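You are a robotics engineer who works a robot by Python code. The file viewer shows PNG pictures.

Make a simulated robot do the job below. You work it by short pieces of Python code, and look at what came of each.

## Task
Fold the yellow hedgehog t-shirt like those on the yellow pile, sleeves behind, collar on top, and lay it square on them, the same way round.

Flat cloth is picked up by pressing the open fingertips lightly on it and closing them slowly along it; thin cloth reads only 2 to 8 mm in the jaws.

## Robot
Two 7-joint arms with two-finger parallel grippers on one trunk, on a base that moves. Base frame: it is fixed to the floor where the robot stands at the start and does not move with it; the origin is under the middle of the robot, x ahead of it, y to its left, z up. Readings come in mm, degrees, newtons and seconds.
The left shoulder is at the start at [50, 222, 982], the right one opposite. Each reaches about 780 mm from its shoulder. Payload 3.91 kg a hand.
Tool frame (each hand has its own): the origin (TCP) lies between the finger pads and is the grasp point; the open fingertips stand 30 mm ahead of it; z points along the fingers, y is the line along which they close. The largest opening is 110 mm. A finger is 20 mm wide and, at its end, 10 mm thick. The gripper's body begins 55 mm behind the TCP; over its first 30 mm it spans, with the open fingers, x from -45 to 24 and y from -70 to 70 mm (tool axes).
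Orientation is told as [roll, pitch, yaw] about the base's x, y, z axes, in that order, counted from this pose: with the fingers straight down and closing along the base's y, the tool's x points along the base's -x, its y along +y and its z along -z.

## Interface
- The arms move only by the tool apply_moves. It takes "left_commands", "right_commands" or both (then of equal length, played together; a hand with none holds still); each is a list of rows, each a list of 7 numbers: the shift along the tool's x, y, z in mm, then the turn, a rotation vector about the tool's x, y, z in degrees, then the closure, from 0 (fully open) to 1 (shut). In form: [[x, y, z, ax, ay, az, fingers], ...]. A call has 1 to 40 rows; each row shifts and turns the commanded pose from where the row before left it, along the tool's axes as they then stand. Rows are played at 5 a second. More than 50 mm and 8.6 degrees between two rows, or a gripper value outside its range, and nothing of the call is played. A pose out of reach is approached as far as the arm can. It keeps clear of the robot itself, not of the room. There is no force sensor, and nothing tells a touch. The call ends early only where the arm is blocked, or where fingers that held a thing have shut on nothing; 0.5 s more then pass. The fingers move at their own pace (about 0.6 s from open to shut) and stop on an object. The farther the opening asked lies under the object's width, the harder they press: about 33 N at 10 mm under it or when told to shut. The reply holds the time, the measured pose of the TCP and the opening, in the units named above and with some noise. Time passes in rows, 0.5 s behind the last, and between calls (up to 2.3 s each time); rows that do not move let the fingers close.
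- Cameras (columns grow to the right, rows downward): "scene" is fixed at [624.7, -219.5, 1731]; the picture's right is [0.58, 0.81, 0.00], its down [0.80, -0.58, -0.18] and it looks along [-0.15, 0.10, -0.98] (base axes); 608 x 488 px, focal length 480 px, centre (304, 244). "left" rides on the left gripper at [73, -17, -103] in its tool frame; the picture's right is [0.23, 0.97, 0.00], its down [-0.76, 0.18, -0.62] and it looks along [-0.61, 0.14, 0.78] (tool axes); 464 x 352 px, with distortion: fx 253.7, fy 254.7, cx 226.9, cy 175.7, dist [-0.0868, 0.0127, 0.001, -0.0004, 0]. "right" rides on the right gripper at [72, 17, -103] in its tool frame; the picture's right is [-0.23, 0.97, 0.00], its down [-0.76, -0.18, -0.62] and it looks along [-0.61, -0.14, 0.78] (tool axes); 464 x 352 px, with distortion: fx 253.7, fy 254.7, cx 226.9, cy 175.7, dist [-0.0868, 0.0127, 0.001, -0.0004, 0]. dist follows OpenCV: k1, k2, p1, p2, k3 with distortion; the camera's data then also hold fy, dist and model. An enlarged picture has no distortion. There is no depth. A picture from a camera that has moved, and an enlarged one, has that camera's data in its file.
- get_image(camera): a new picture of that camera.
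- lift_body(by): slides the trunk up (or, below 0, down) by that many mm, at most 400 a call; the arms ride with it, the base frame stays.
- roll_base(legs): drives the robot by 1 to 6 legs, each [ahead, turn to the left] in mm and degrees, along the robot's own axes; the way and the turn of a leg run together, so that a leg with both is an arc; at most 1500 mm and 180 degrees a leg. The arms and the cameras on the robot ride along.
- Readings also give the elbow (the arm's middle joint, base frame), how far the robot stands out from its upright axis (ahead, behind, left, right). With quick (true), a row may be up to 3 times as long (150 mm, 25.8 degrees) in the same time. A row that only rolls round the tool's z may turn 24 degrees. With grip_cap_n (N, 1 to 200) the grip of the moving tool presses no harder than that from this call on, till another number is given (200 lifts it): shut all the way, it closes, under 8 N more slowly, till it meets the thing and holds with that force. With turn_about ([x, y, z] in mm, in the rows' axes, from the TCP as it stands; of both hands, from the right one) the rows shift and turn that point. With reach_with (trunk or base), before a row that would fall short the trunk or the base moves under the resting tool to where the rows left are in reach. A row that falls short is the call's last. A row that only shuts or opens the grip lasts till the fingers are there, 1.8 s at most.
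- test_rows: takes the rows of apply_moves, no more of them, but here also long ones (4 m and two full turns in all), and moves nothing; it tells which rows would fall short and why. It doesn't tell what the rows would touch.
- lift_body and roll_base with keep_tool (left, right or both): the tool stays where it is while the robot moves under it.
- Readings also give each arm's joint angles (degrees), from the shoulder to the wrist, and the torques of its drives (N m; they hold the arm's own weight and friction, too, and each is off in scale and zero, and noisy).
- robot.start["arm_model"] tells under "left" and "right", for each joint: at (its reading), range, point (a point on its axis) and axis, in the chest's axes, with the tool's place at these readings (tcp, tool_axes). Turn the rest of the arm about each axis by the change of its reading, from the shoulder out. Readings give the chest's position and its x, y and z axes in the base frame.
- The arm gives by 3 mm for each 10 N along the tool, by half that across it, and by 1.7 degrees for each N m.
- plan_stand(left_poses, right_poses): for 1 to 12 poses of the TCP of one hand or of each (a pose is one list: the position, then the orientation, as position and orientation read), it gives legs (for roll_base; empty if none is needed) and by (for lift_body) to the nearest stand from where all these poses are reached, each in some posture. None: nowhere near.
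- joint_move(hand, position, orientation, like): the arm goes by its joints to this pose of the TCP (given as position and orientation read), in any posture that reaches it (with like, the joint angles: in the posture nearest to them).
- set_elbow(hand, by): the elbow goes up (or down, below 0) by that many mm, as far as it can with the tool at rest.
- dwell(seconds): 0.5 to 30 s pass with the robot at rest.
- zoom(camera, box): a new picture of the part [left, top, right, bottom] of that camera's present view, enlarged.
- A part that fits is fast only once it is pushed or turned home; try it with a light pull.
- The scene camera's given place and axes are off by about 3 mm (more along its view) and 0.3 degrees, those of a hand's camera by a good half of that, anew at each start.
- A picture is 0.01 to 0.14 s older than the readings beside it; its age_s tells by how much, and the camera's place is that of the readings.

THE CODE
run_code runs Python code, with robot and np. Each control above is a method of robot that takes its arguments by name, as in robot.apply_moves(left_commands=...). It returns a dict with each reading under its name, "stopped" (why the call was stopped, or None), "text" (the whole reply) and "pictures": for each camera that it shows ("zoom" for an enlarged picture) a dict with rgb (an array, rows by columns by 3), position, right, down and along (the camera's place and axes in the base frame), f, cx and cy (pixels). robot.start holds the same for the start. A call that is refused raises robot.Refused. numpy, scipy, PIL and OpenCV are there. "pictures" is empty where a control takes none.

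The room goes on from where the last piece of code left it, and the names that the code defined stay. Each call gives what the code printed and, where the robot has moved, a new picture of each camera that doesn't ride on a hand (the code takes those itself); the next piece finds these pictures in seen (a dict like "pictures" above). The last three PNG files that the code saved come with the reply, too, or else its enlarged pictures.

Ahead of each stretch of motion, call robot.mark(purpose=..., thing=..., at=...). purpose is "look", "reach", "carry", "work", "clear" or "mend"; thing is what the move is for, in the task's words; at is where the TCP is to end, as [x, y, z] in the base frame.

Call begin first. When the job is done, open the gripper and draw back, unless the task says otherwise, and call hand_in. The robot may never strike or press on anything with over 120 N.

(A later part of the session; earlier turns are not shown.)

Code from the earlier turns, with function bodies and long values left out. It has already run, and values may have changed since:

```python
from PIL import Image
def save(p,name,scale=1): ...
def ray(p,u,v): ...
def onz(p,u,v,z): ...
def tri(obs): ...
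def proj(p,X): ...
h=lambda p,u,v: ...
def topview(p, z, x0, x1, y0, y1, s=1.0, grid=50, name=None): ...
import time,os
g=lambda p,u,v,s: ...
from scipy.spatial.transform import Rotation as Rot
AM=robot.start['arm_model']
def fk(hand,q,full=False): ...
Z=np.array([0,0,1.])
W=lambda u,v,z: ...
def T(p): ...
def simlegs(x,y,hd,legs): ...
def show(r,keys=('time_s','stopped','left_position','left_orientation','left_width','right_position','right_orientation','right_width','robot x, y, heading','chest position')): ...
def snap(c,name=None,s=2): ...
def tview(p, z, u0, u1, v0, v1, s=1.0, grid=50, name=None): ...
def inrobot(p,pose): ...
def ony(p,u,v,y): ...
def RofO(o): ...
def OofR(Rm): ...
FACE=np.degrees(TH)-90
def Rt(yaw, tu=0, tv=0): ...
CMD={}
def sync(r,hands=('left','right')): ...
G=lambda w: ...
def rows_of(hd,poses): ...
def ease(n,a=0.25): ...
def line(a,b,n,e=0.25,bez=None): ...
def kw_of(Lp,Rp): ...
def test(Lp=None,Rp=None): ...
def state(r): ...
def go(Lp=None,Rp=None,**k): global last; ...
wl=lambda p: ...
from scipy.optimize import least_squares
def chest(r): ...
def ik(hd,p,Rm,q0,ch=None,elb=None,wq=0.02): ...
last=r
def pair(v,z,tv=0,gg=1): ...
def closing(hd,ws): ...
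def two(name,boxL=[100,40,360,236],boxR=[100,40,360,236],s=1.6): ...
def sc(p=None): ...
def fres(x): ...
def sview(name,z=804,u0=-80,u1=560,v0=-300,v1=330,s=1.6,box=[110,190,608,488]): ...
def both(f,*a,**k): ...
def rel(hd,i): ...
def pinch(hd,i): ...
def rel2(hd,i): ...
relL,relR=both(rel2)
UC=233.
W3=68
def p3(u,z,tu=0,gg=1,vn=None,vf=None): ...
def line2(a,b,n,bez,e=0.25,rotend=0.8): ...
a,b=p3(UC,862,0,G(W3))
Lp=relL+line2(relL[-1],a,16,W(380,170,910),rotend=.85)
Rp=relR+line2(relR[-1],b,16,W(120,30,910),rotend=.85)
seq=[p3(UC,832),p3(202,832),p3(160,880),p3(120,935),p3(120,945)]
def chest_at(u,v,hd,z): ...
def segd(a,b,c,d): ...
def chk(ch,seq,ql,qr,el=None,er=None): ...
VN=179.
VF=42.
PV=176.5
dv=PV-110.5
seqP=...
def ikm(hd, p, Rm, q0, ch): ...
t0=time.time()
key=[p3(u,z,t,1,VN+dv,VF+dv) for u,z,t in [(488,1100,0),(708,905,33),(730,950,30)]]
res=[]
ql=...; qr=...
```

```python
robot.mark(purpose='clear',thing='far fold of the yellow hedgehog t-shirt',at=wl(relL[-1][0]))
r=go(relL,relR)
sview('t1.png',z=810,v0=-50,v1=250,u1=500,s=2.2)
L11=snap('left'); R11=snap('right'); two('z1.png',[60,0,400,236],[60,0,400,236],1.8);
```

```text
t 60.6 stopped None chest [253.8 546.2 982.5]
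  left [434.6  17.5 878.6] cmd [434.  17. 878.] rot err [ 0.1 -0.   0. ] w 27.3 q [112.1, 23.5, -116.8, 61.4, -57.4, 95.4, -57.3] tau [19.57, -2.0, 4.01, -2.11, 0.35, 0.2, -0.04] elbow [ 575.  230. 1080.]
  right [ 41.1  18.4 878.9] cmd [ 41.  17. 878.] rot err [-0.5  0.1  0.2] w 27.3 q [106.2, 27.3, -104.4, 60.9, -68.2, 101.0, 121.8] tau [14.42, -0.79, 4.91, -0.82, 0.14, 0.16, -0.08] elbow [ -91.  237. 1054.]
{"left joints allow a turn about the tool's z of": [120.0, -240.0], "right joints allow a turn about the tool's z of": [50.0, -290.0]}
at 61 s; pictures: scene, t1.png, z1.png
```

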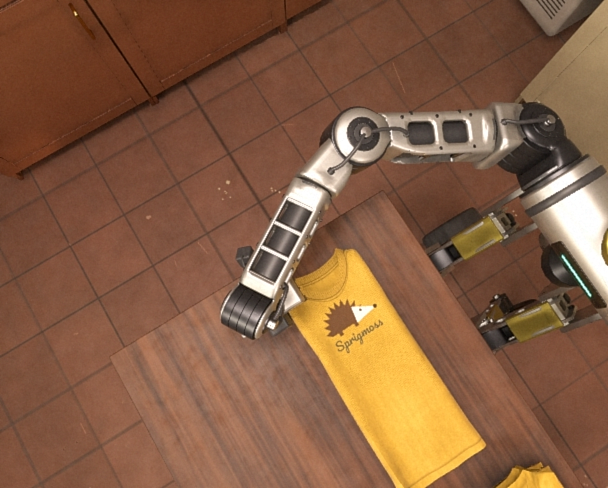

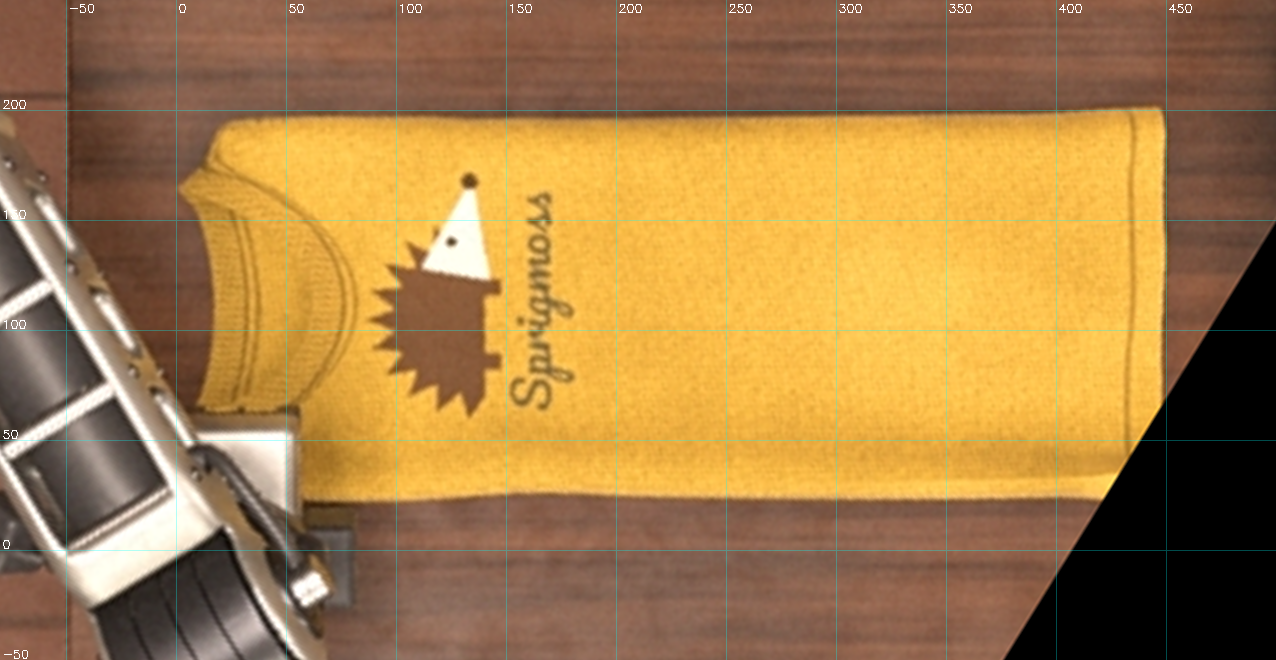

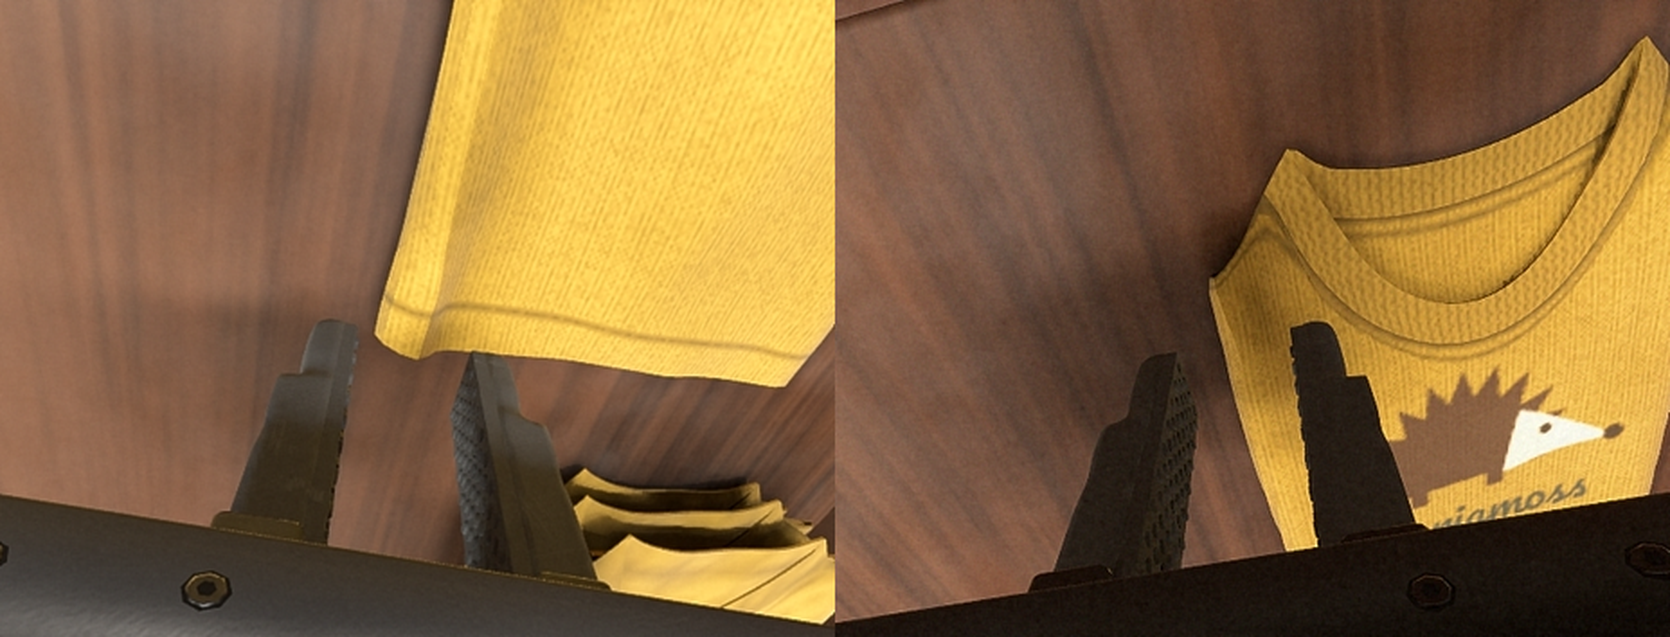

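```python
a,b=p3(UC,858,0,G(W3))
Lp=line2(CMD['left'],a,16,W(380,175,905),rotend=.85); Rp=line2(CMD['right'],b,16,W(120,30,905),rotend=.85)
robot.mark(purpose='reach',thing='middle of the yellow hedgehog t-shirt',at=wl(W(UC,VN,834)))
r=go(Lp,Rp)
L12=snap('left','left.png'); R12=snap('right','right.png')
a=tview(L12,814,60,400,-20,240,2.5,grid=20); b=tview(R12,814,60,400,-20,240,2.5,grid=20)
Image.fromarray(np.hstack([a,b])).save('t2.png')
```

```text
t 64.2 stopped None chest [253.8 546.1 981.7]
  left [233.1 179.4 858.8] cmd [233. 179. 858.] rot err [-0.  0. -0.] w 67.8 q [113.8, 12.0, -102.6, 101.3, -68.2, 78.9, -94.8] tau [14.78, 0.74, 4.81, -1.07, 0.1, -0.03, 0.02] elbow [ 514.  221. 1097.]
  right [232.9  43.2 858. ] cmd [233.  42. 858.] rot err [-0.2  0.1 -0. ] w 68.2 q [102.6, 9.8, -96.8, 70.2, -77.1, 89.9, 58.9] tau [13.6, 0.87, 5.47, -0.53, 0.04, -0.04, -0.08] elbow [  -3.  209. 1044.]
{"left joints allow a turn about the tool's z of": [80.0, -310.0], "right joints allow a turn about the tool's z of": [130.0, -230.0]}
at 64 s; pictures: scene, left.png, right.png, t2.png
```

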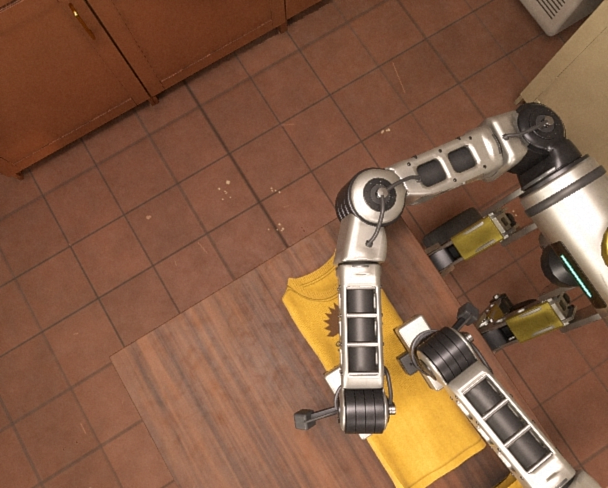

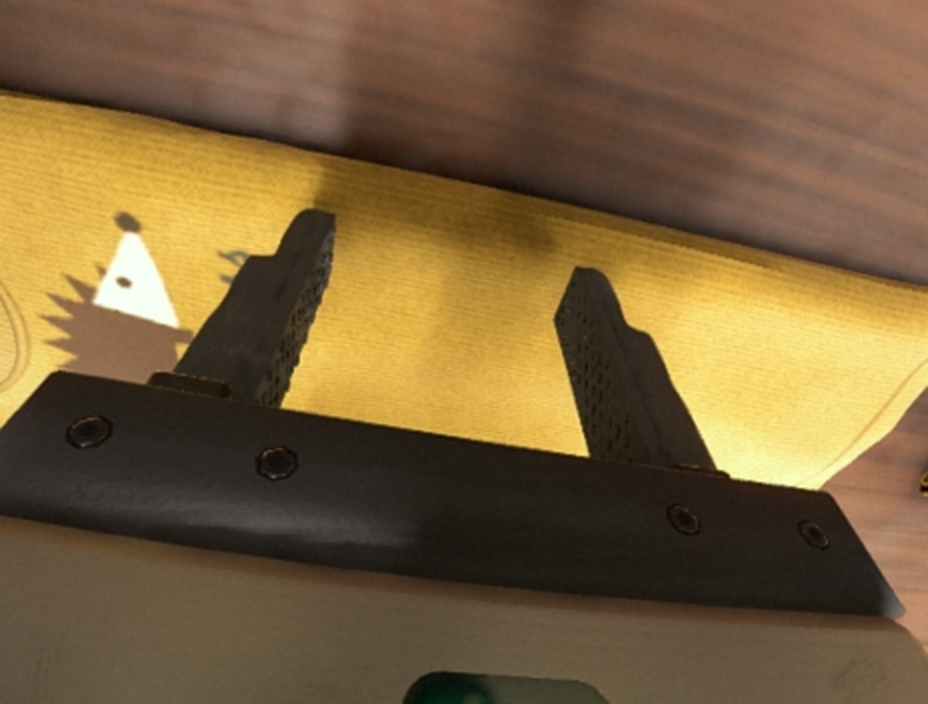

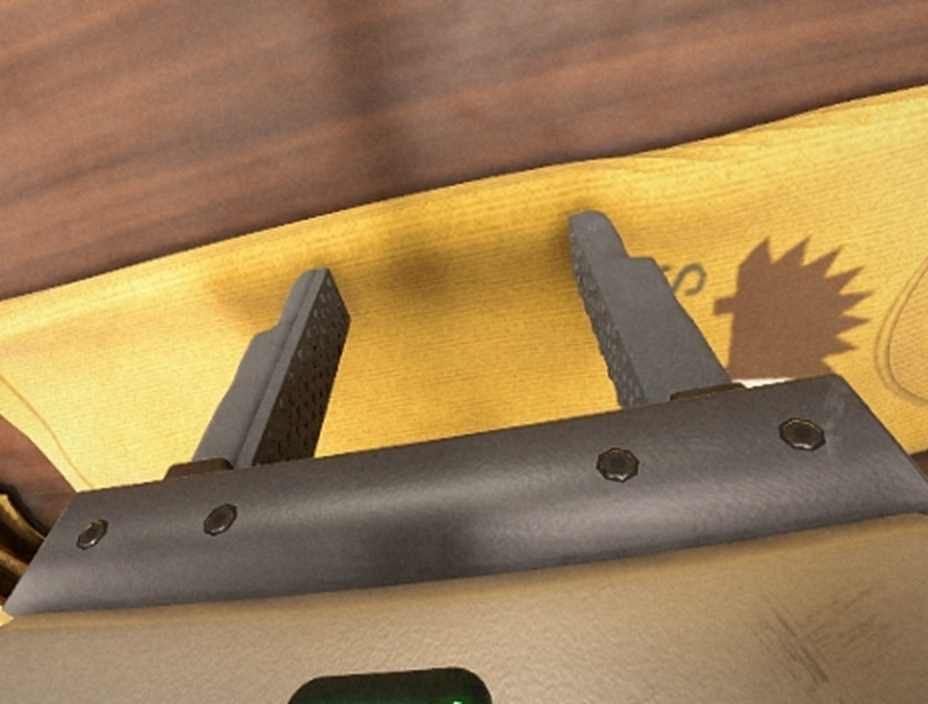

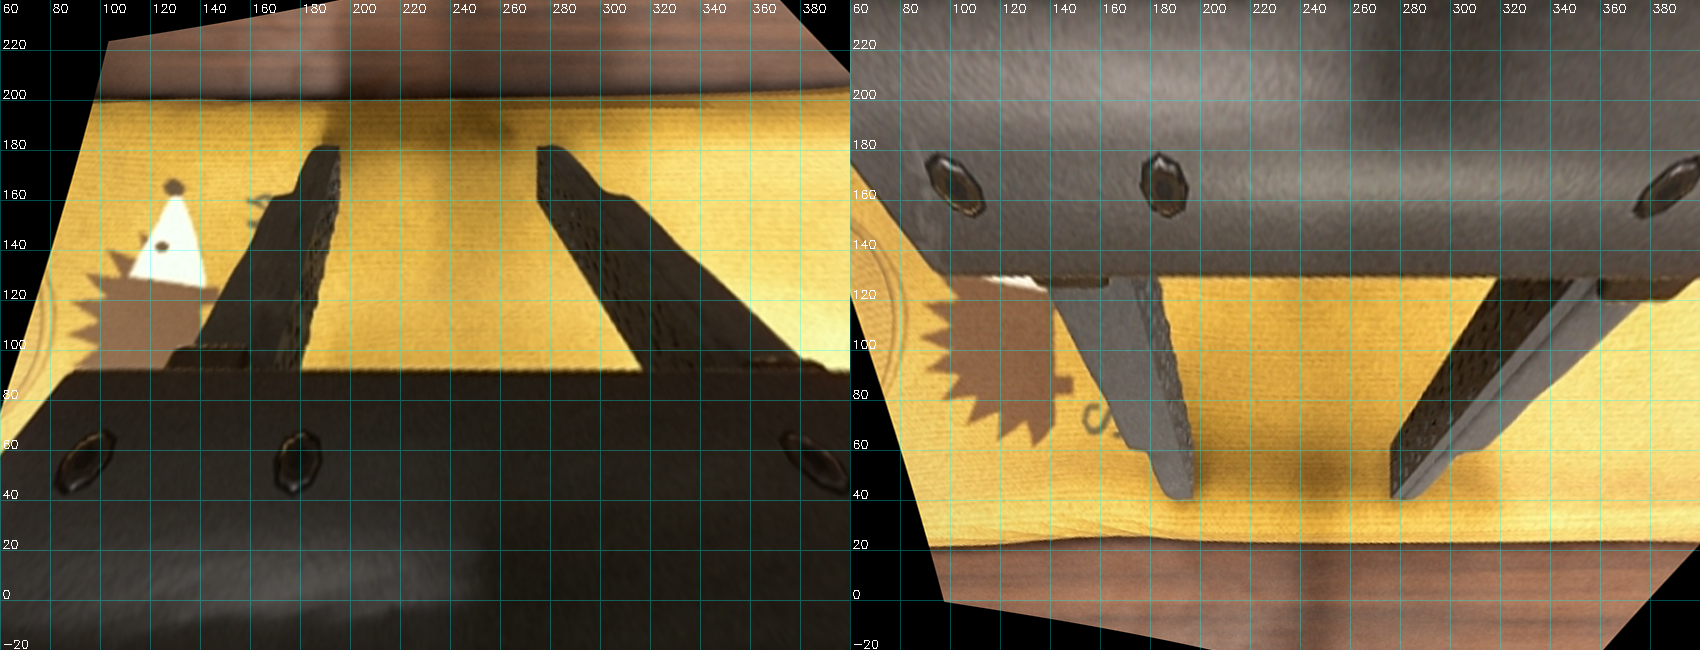

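```python
VF=41.5
a,b=p3(UC,832.5,0,G(W3))
r=go(line(CMD['left'],a,5,0.3),line(CMD['right'],b,5,0.3))
two('z1.png',[100,40,360,236],[100,40,360,236],1.8);
```

```text
t 65.4 stopped None chest [253.9 546.6 981.9]
  left [233.3 179.9 834.3] cmd [233.  179.  832.5] rot err [ 0.   0.1 -0.1] w 67.5 q [111.4, 11.7, -104.4, 102.3, -71.1, 76.5, -93.7] tau [12.87, -0.49, 3.57, -0.09, 0.13, -0.13, 0.14] elbow [ 514.  217. 1085.]
  right [233.2  43.3 835. ] cmd [233.   41.5 832.5] rot err [-0.3  0.  -0. ] w 68.2 q [100.4, 10.0, -97.9, 71.0, -78.6, 87.5, 59.4] tau [11.72, 0.62, 4.37, -0.21, 0.02, -0.12, -0.1] elbow [  -5.  207. 1033.]
{"left joints allow a turn about the tool's z of": [80.0, -310.0], "right joints allow a turn about the tool's z of": [110.0, -230.0]}
at 66 s; pictures: scene, z1.png
```

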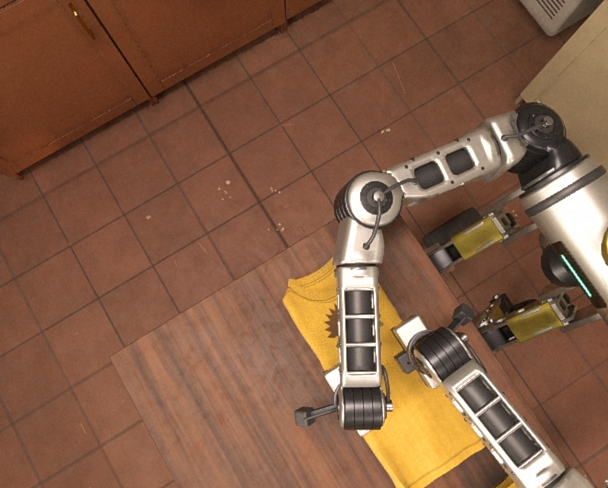

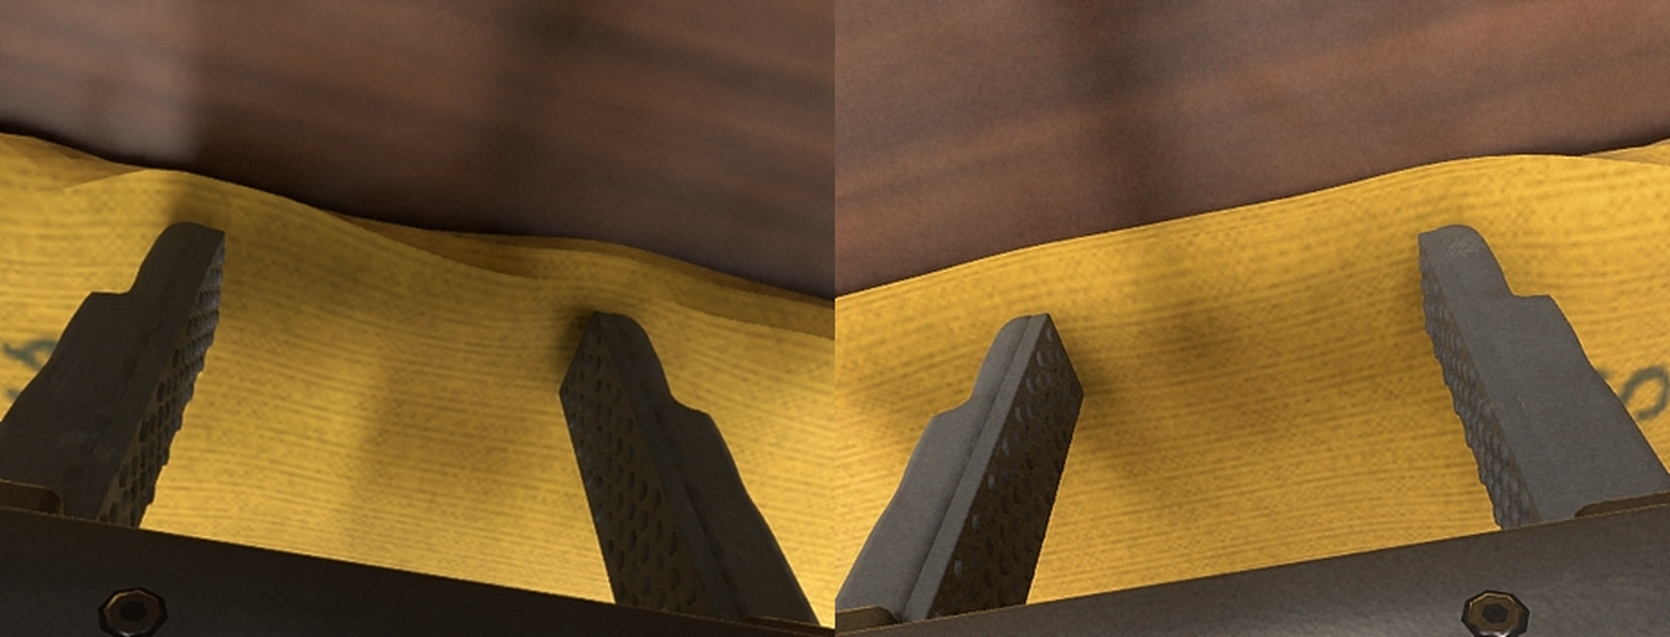

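```python
robot.mark(purpose='reach',thing='pinch the middle of the yellow hedgehog t-shirt',at=wl(W(UC-29,VN,834)))
def pinch3(hd,i):
    out=[p3(UC-(68-w)/2-0.5,832.8,0,G(w))[i] for w in [63,58,53,48,43,38,33,28,23,18]]
    out+=[p3(UC-29,833,0,1)[i]]*2
    return out
Lp,Rp=both(pinch3)
r=go(Lp,Rp)
two('z1.png',[100,40,360,236],[100,40,360,236],1.8); sview('t1.png',z=810,v0=-50,v1=250,u1=500,s=2.2);
```

```text
t 68.3 stopped None chest [254.1 546.5 981.7]
  left [205.3 179.6 834.6] cmd [204. 179. 833.] rot err [-0.1 -0.1  0.3] w 7.5 q [110.7, 6.3, -103.5, 97.4, -70.6, 77.1, -92.6] tau [14.13, -0.86, 4.48, -0.6, 0.53, -0.13, 0.06] elbow [ 486.  213. 1083.]
  right [204.4  43.2 835.3] cmd [204.   41.5 833. ] rot err [-0.5 -0.1 -0.1] w 7.0 q [100.7, 15.2, -98.0, 75.3, -79.1, 87.2, 58.6] tau [11.79, -0.16, 4.38, -0.94, -0.16, 0.2, -0.15] elbow [ -31.  212. 1033.]
{"left joints allow a turn about the tool's z of": [80.0, -310.0], "right joints allow a turn about the tool's z of": [130.0, -230.0]}
at 68 s; pictures: scene, z1.png, t1.png
```

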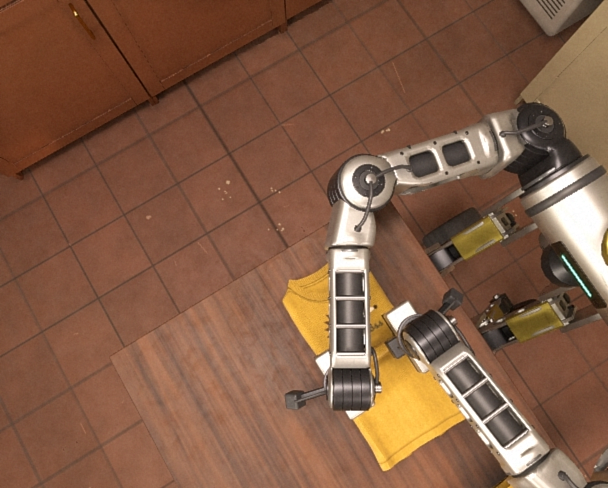

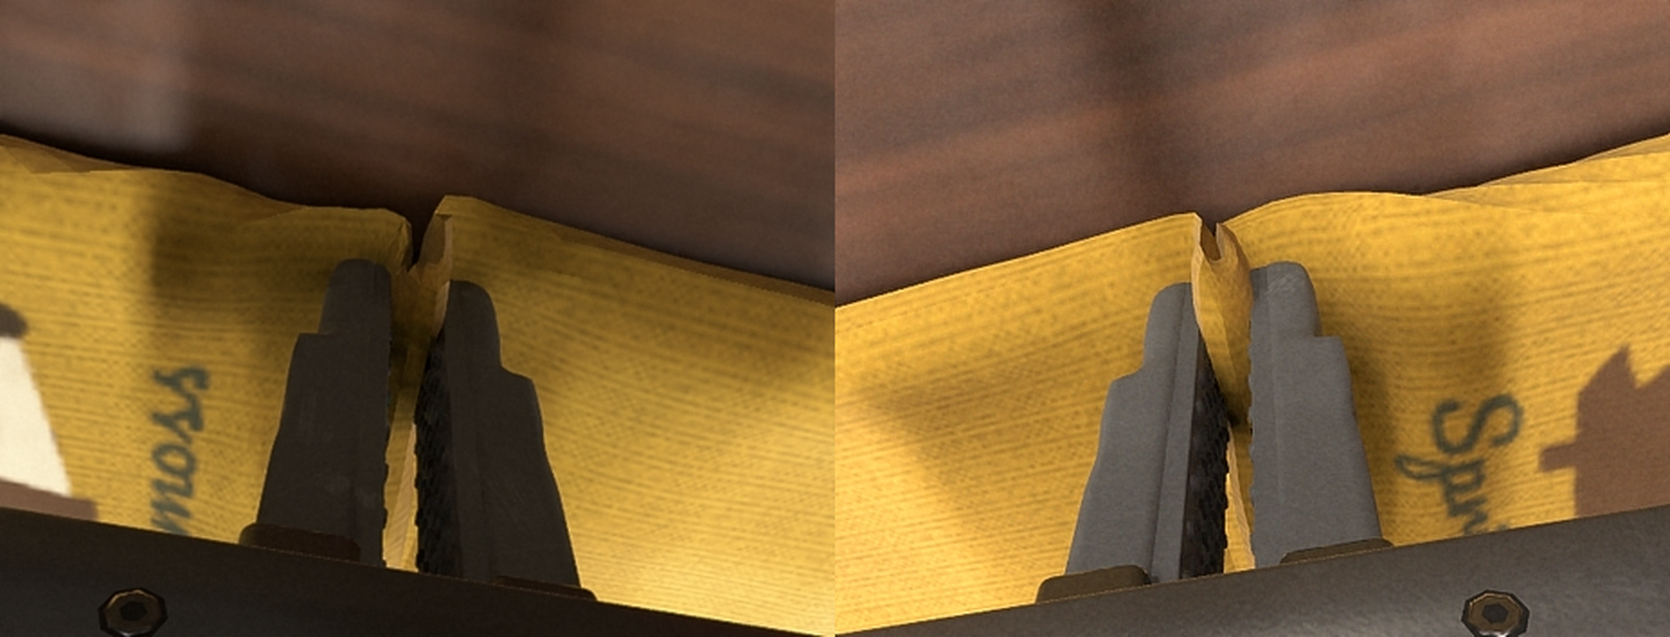

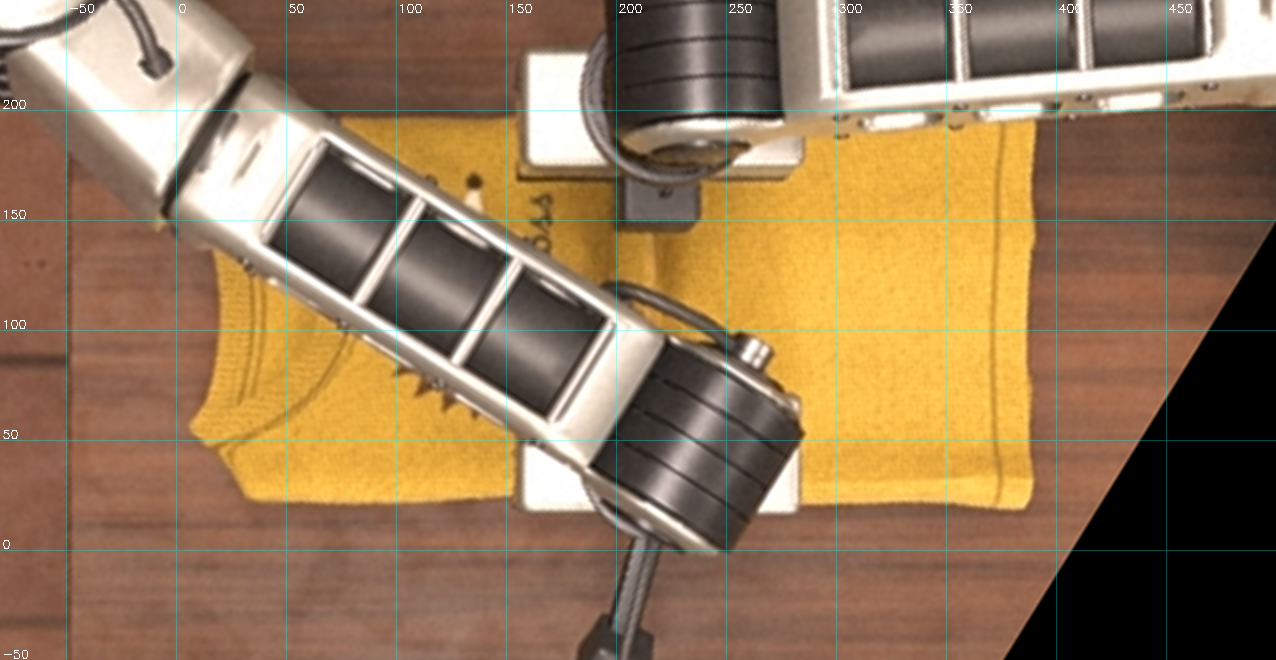

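```python
a,b=p3(112,955)
robot.mark(purpose='work',thing='fold the yellow hedgehog t-shirt in half',at=wl(W(112,VN,1125)))
Lp=line(CMD['left'],a,11,0.3,bez=W(135,VN,900)); Rp=line(CMD['right'],b,11,0.3,bez=W(135,VF,900))
test(Lp,Rp)
r=go(Lp,Rp)
two('z1.png',[60,0,400,236],[60,0,400,236],1.8);
```

```text
left_commands 11 max step 22.4 0.0
right_commands 11 max step 22.4 0.0
every row is in reach
t 71.0 stopped None chest [253.8 546.1 981.8]
  left [111.9 179.4 954.7] cmd [112. 179. 955.] rot err [-0.1 -0.1  0.2] w 7.5 q [119.5, -11.7, -93.0, 68.2, -59.9, 92.5, -99.2] tau [15.01, 2.63, 4.29, -2.12, 0.18, -0.06, 0.03] elbow [ 393.  243. 1122.]
  right [112.1  42.9 955.2] cmd [112.   41.5 955. ] rot err [-0.2  0.3 -0.1] w 7.0 q [111.7, 26.2, -93.2, 74.4, -73.1, 101.4, 48.7] tau [13.59, -1.14, 5.55, -0.92, 0.0, 0.02, -0.12] elbow [ -86.  244. 1083.]
{"left joints allow a turn about the tool's z of": [70.0, -220.0], "right joints allow a turn about the tool's z of": [130.0, -220.0]}
at 71 s; pictures: scene, z1.png
```

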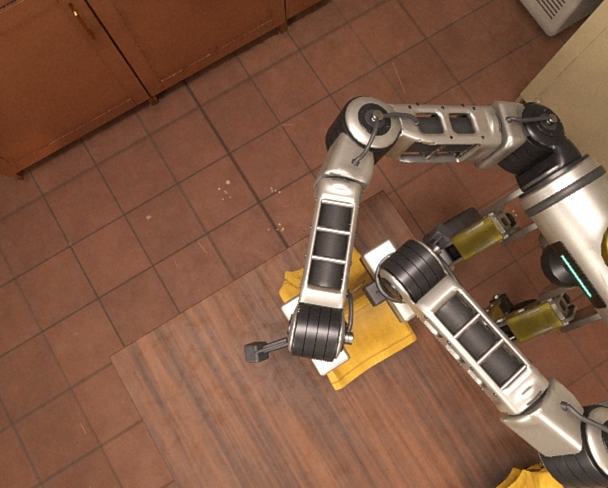

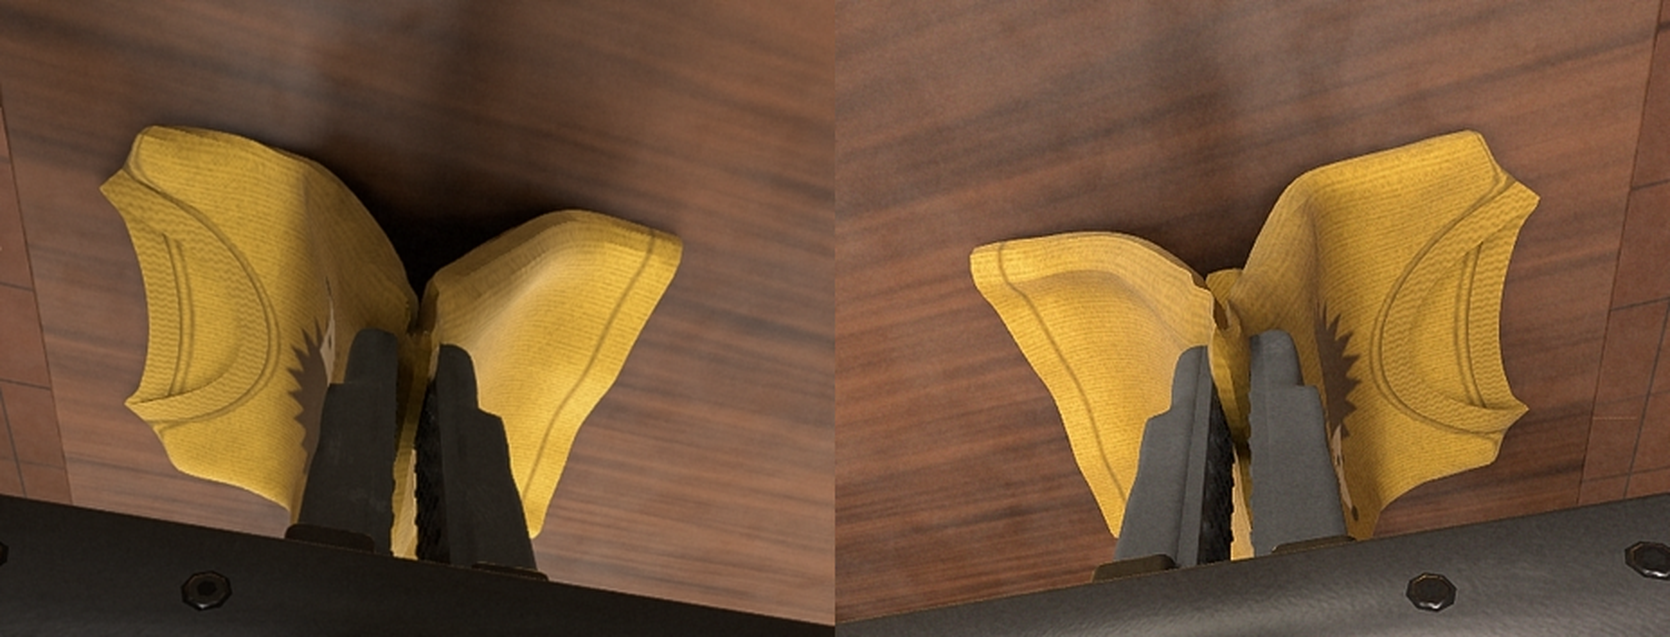

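```python
robot.mark(purpose='carry',thing='yellow hedgehog t-shirt',at=wl(W(112,VN,1125)))
r=robot.lift_body(by=170); last=r
for hd in('left','right'): CMD[hd]=(CMD[hd][0]+170*Z,CMD[hd][1],1.0)
state(r)
zl,zr=two('z1.png',[140,20,320,200],[140,20,320,200],2.0);
z=robot.zoom(camera='scene',box=[250,230,450,420])['pictures']['zoom']; save(z,'z2.png',1.5)
```

```text
t 73.9 stopped None chest [ 253.8  546.  1151.8]
  left [ 112.4  179.4 1124.6] cmd [ 112.  179. 1125.] rot err [-0.1 -0.1  0.3] w 7.5 q [119.6, -11.6, -93.2, 68.4, -59.7, 92.4, -99.2] tau [15.15, 3.08, 4.46, -2.49, 0.3, 0.08, -0.07] elbow [ 393.  243. 1293.]
  right [ 112.    43.1 1124.8] cmd [ 112.    41.5 1125. ] rot err [-0.2  0.3 -0.1] w 7.0 q [112.4, 26.2, -94.4, 74.5, -72.3, 100.7, 48.6] tau [13.84, -1.36, 5.62, -1.43, 0.08, 0.1, -0.16] elbow [ -86.  245. 1255.]
at 75 s; pictures: scene, z1.png, z2.png
```

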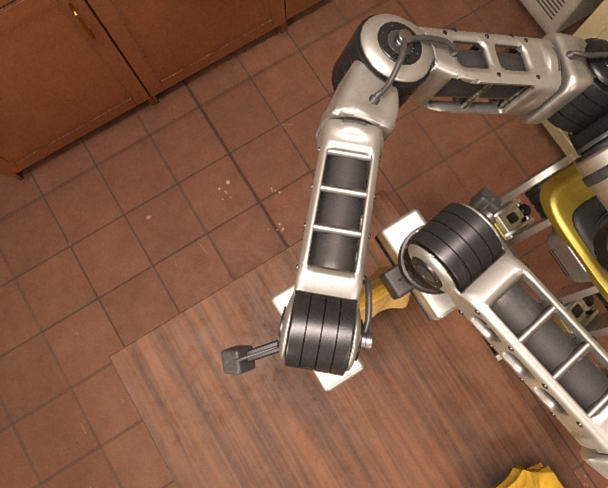

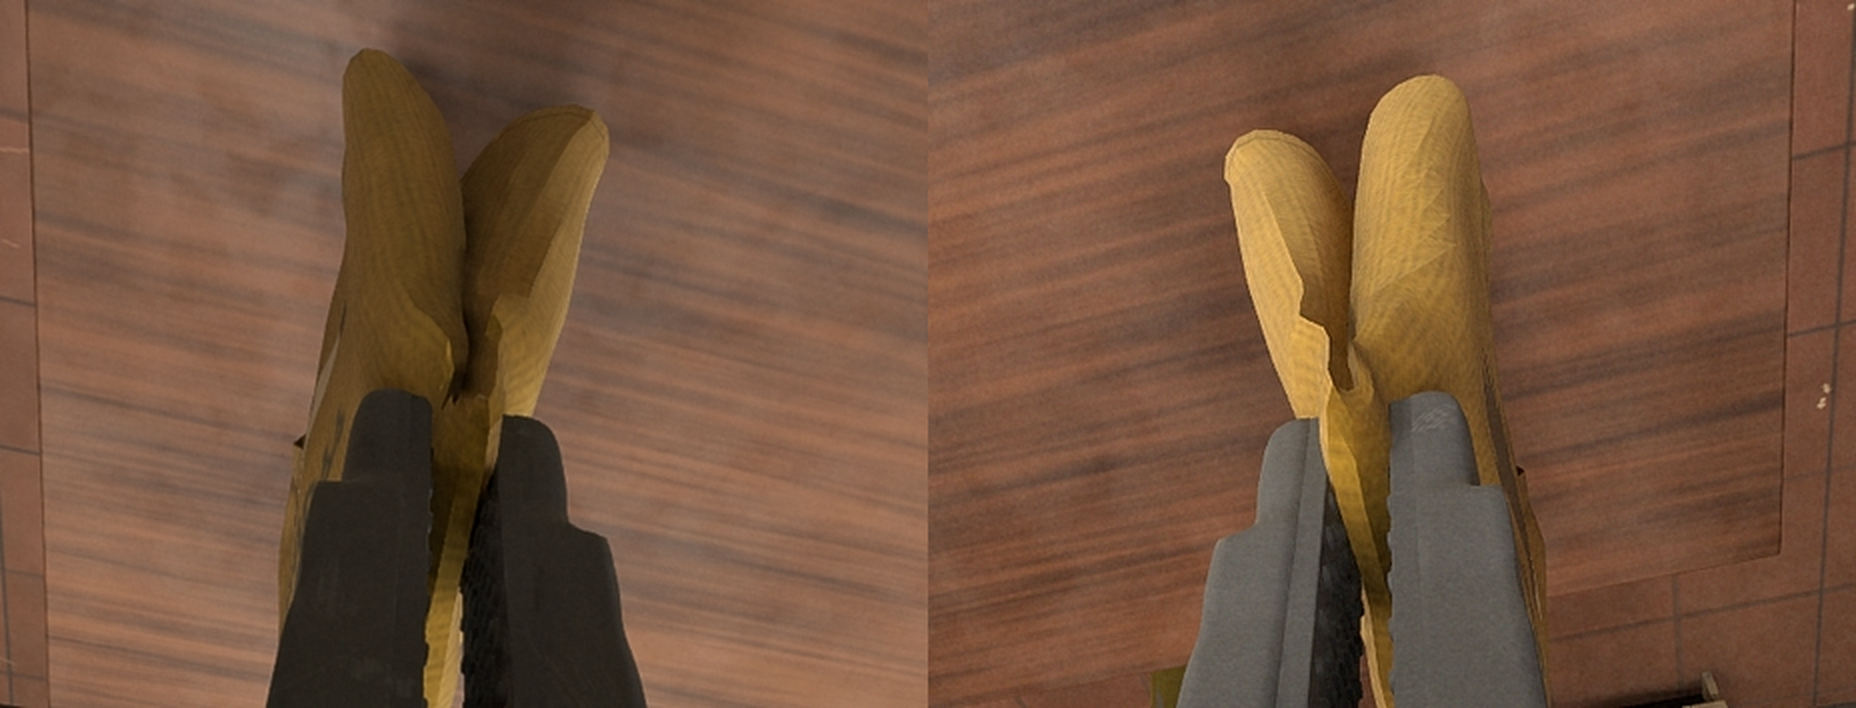

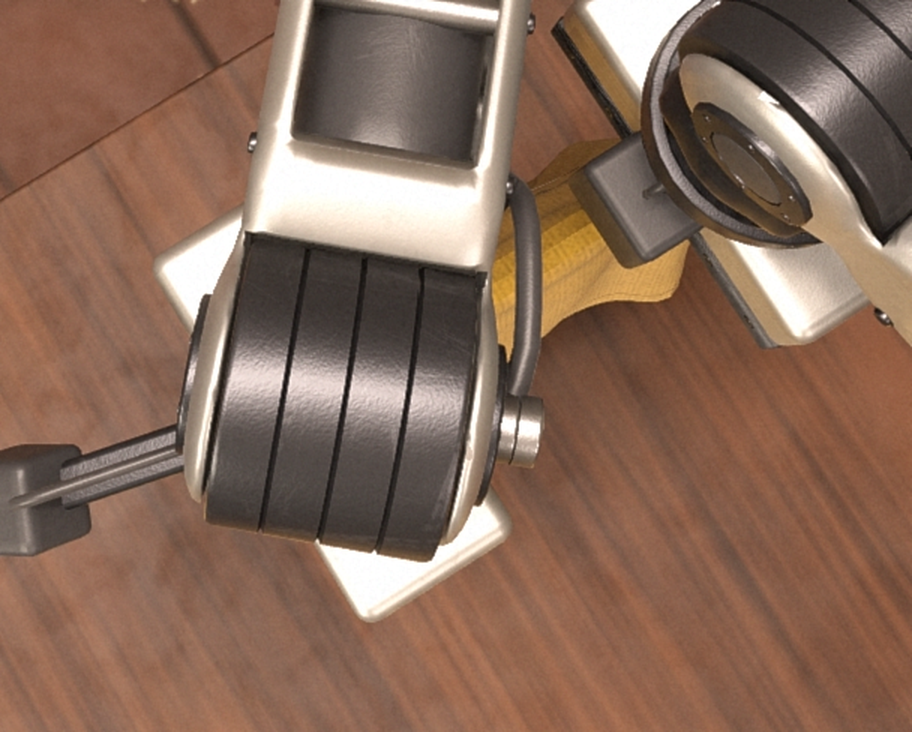

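```python
robot.mark(purpose='carry',thing='yellow hedgehog t-shirt',at=wl(W(488,VN+dv,1100)))
r=robot.roll_base(legs=[[0,90.5],[230,0]]); last=r; print(r['text'],r['stopped'])
print(T(r['chest position']),T(r['left_position']),T(r['right_position']))
L13=snap('left','left.png'); R13=snap('right','right.png')
```

```text
time_s: 80.9
left_position: [1391.8, 96.4, 1124.9]
left_orientation: [0.0, -0.1, -3.4]
left_width: 7.0
left_joint angles: [119.6, -11.6, -93.1, 68.3, -59.8, 92.4, -99.4]
left_joint torques: [14.84, 2.76, 4.14, -2.36, 0.19, 0.04, 0.08]
left_elbow: [1344.0, 380.0, 1293.0]
right_position: [1527.6, 87.9, 1125.0]
right_orientation: [-0.1, 0.2, 176.7]
right_width: 6.8
right_joint angles: [112.3, 26.4, -94.2, 74.6, -72.3, 100.6, 48.3]
right_joint torques: [13.55, -0.47, 5.5, -1.23, 0.06, 0.02, -0.19]
right_elbow: [1314.0, -98.0, 1255.0]
trunk travel left (down, up): [-394.0, 89.0]
robot x, y, heading: [1037.1, 260.8, -3.8]
stands out: [600.0, 290.0, 290.0, 400.0]
chest position: [1034.0, 259.7, 1151.8]
chest axes: [[0.9974, -0.0726, -0.0003], [0.0726, 0.9974, 0.0], [0.0003, -0.0001, 1.0]] None
[ 483.24866557  545.03043697 1151.8       ] [ 851.3269975   406.44446524 1124.9       ] [ 987.39065254  407.20062534 1125.        ]
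at 82 s; pictures: scene, left.png, right.png
```

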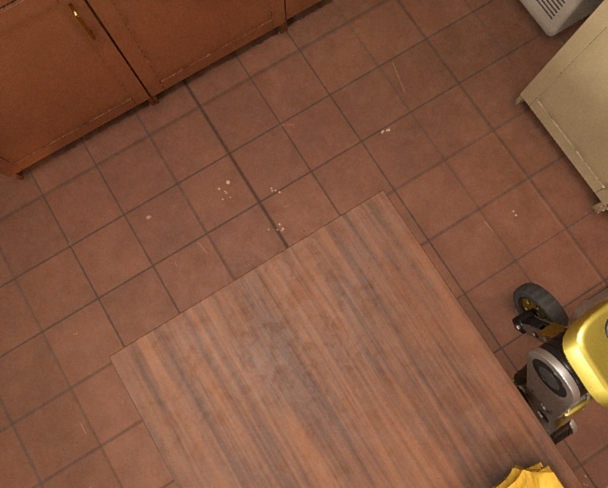

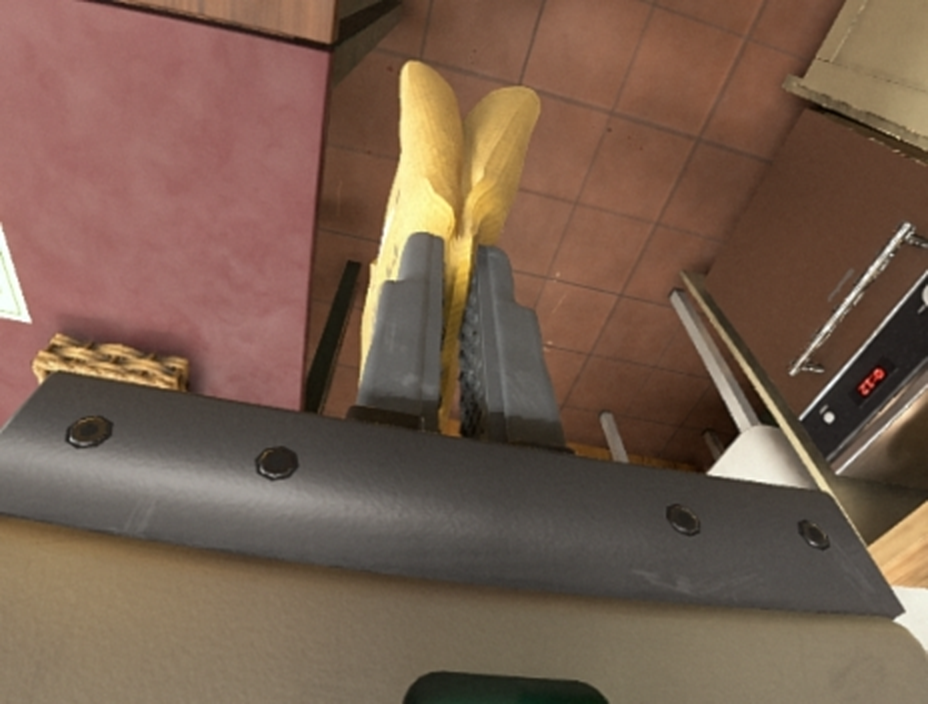

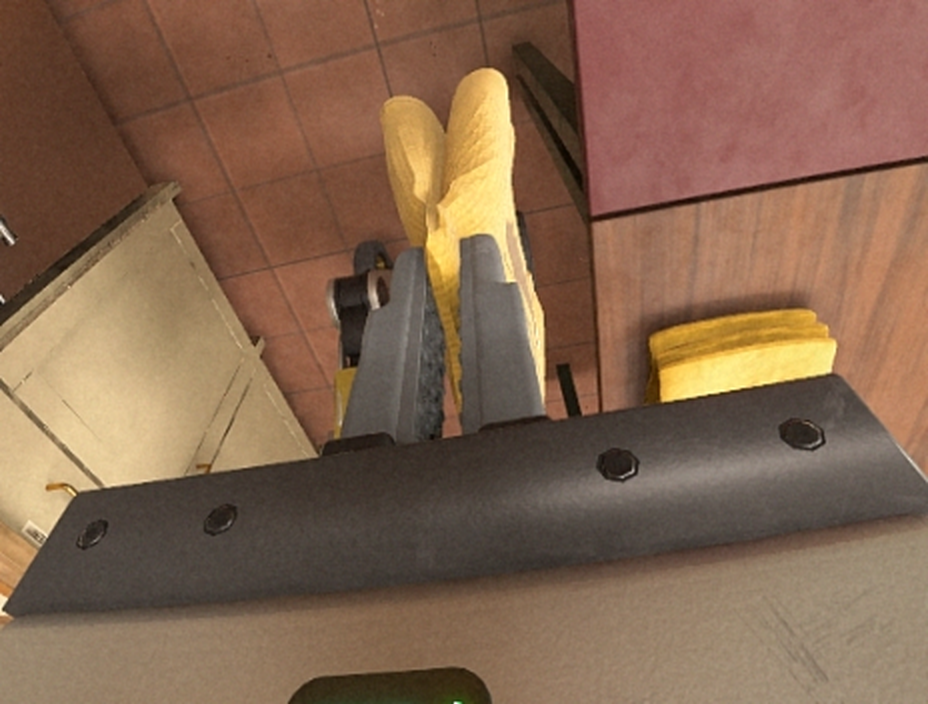

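```python
ZP4=robot.zoom(camera='right',box=[310,135,430,210])['pictures']['zoom']; save(ZP4,'z1.png',2)
robot.mark(purpose='carry',thing='yellow hedgehog t-shirt',at=wl(W(488,VN+dv,1100)))
r=robot.roll_base(legs=[[75,-64.5]]); last=r; print(r['text'],r['stopped'])
print(T(r['chest position']),T(r['left_position']),T(r['right_position']))
L14=snap('left','left.png'); R14=snap('right','right.png')
```

```text
time_s: 88.2
left_position: [1251.6, -107.9, 1124.8]
left_orientation: [0.0, -0.1, -41.7]
left_width: 7.0
left_joint angles: [119.6, -11.6, -93.2, 68.4, -59.8, 92.4, -99.1]
left_joint torques: [14.69, 2.51, 4.16, -2.04, 0.21, 0.02, -0.07]
left_elbow: [1391.0, 144.0, 1293.0]
right_position: [1352.9, -199.2, 1125.0]
right_orientation: [-0.1, 0.2, 138.4]
right_width: 6.8
right_joint angles: [112.3, 26.4, -94.2, 74.6, -72.3, 100.6, 48.1]
right_joint torques: [13.38, -0.67, 5.37, -1.13, 0.04, -0.03, -0.05]
right_elbow: [1070.0, -212.0, 1255.0]
trunk travel left (down, up): [-394.0, 89.0]
robot x, y, heading: [1073.4, 246.0, -42.6]
stands out: [600.0, 290.0, 290.0, 400.0]
chest position: [1073.7, 242.8, 1151.8]
chest axes: [[0.735, -0.678, 0.0], [0.678, 0.735, 0.0], [0.0, 0.0, 1.0]]
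stopped in leg 1: the robot was blocked (the scanner: something stands in the base's way); the commanded pose is now the measured one stopped in leg 1: the robot was blocked (the scanner: something stands in the base's way); the commanded pose is now the measured one
[ 524.00618985  530.8697797  1151.8       ] [ 725.34718549  193.08182332 1124.8       ] [ 832.62239898  108.88319761 1125.        ]
at 88 s; pictures: scene, z1.png, left.png, right.png
```

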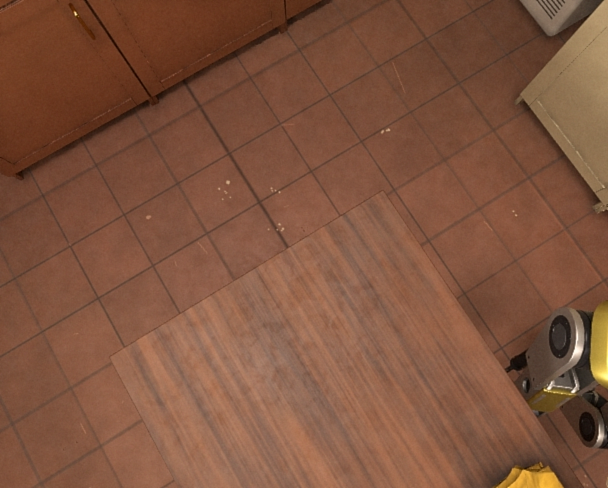

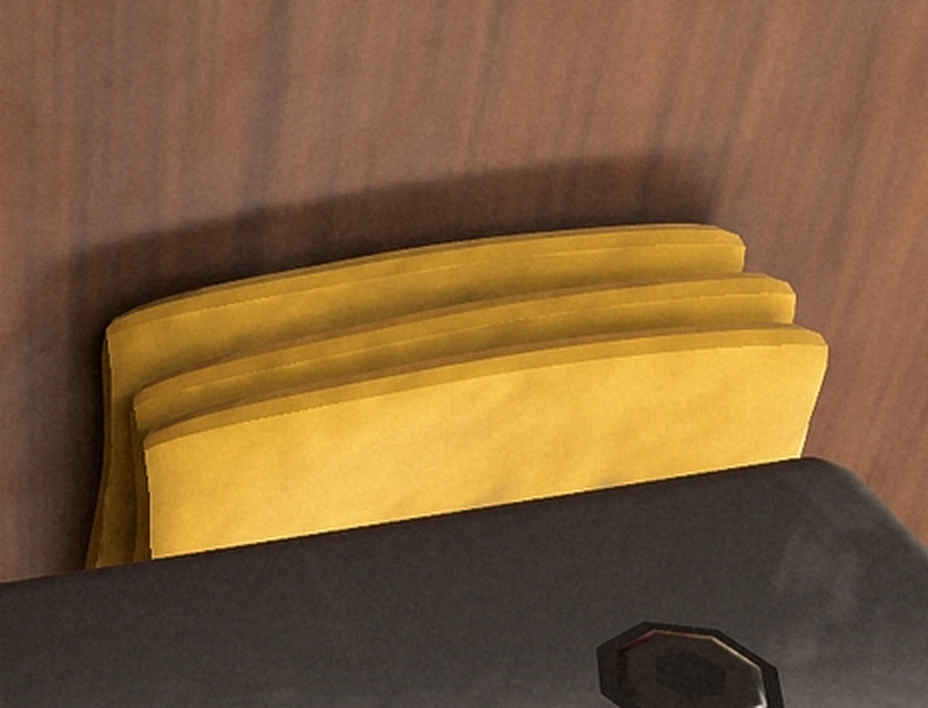

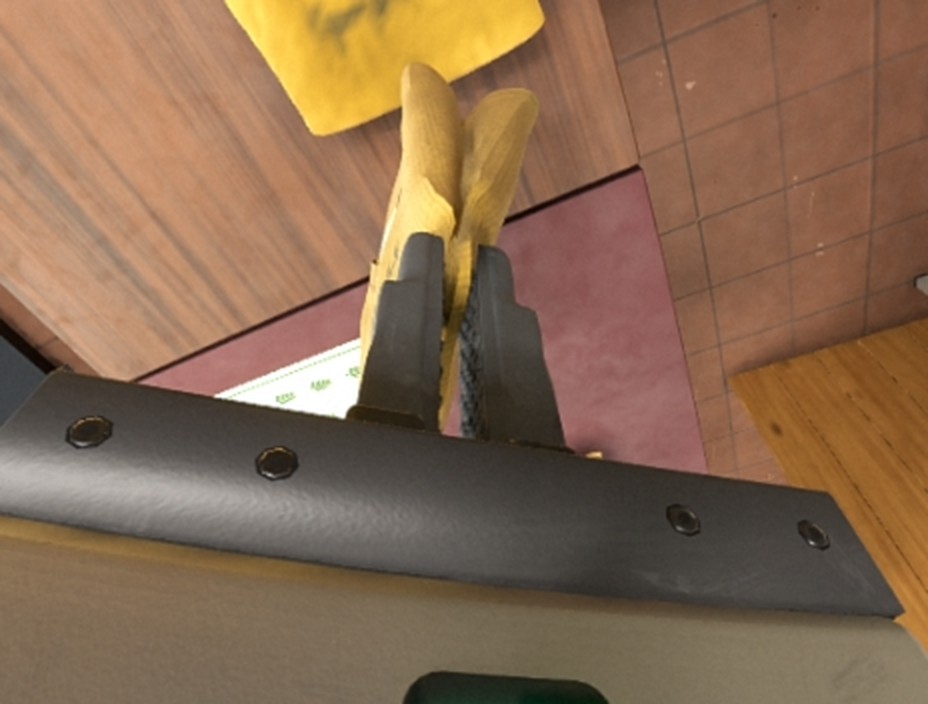

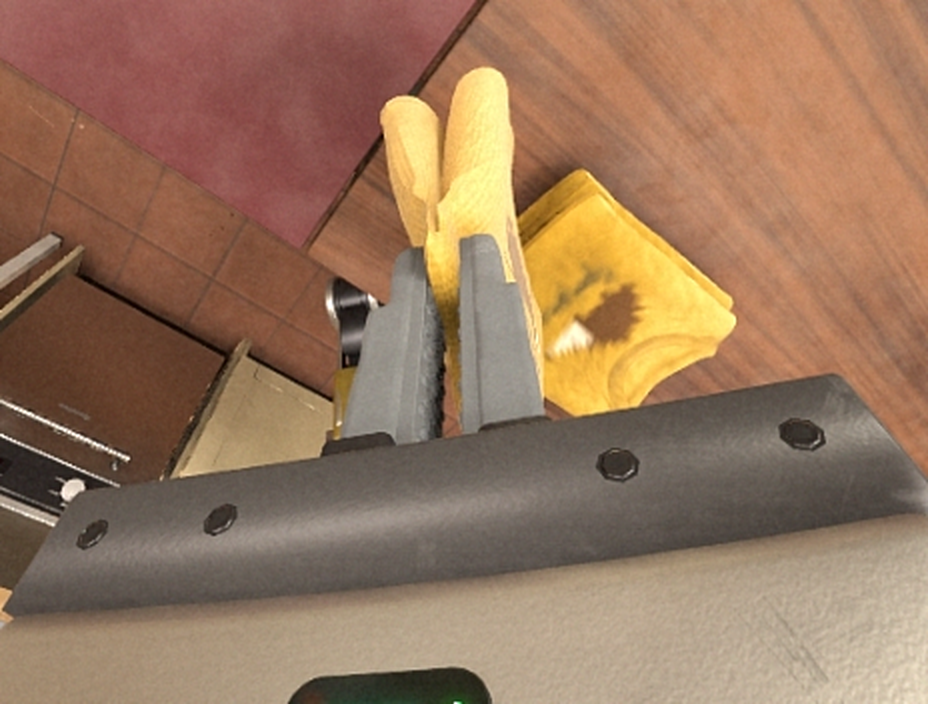

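```python
sync(last)
key=[p3(u,z,t,1,VN+dv,VF+dv) for u,z,t in [(488,1100,0),(705,905,33),(722,950,30)]]
def margins(ur,vr,hd_,zc):
    ch=chest_at(ur,vr,hd_,zc); ms=[]
    for k,(A_,B_) in enumerate(key):
        ql,m1,j1=ikm('left',A_[0],A_[1],np.array([[120,-10,-88,85,-55,80,-104.],[104,26,-120,112,-45,38,-150.],[104,26,-120,112,-45,38,-150.]][k]),ch)
        ms.append((round(m1),'L',k,j1))
        if k>0:
            qr,m2,j2=ikm('right',B_[0],B_[1],np.array([102,-5,-125,60,-60,98,77.]),ch); ms.append((round(m2),'R',k,j2))
    return ms
for st in [(524,531,51,1152),(524,531,40,1152),(524,531,33,1152),(524,531,28,1152),(524,531,24,1152),(510,550,30,1152),(550,560,27,1152)]:
    print(st,margins(*st))
z=robot.zoom(camera='scene',box=[480,280,608,488])['pictures']['zoom']; save(z,'z1.png',1.8)
z=robot.zoom(camera='right',box=[110,90,230,220])['pictures']['zoom']; save(z,'z2.png',2)
```

```text
(524, 531, 51, 1152) [(-12, 'L', 0, 2), (19, 'L', 1, 7), (21, 'R', 1, 6), (22, 'L', 2, 7), (20, 'R', 2, 6)]
(524, 531, 40, 1152) [(-4, 'L', 0, 2), (26, 'L', 1, 7), (20, 'R', 1, 6), (27, 'L', 2, 7), (19, 'R', 2, 6)]
(524, 531, 33, 1152) [(2, 'L', 0, 2), (28, 'L', 1, 7), (18, 'R', 1, 6), (28, 'L', 2, 7), (18, 'R', 2, 6)]
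(524, 531, 28, 1152) [(7, 'L', 0, 2), (33, 'L', 1, 7), (14, 'R', 1, 2), (31, 'L', 2, 4), (13, 'R', 2, 2)]
(524, 531, 24, 1152) [(10, 'L', 0, 2), (29, 'L', 1, 4), (8, 'R', 1, 2), (27, 'L', 2, 4), (7, 'R', 2, 2)]
(510, 550, 30, 1152) [(6, 'L', 0, 2), (26, 'L', 1, 7), (13, 'R', 1, 2), (27, 'L', 2, 7), (12, 'R', 2, 2)]
(550, 560, 27, 1152) [(0, 'L', 0, 2), (30, 'L', 1, 7), (17, 'R', 1, 6), (34, 'L', 2, 7), (16, 'R', 2, 6)]
at 88 s; pictures: z1.png, z2.png
```

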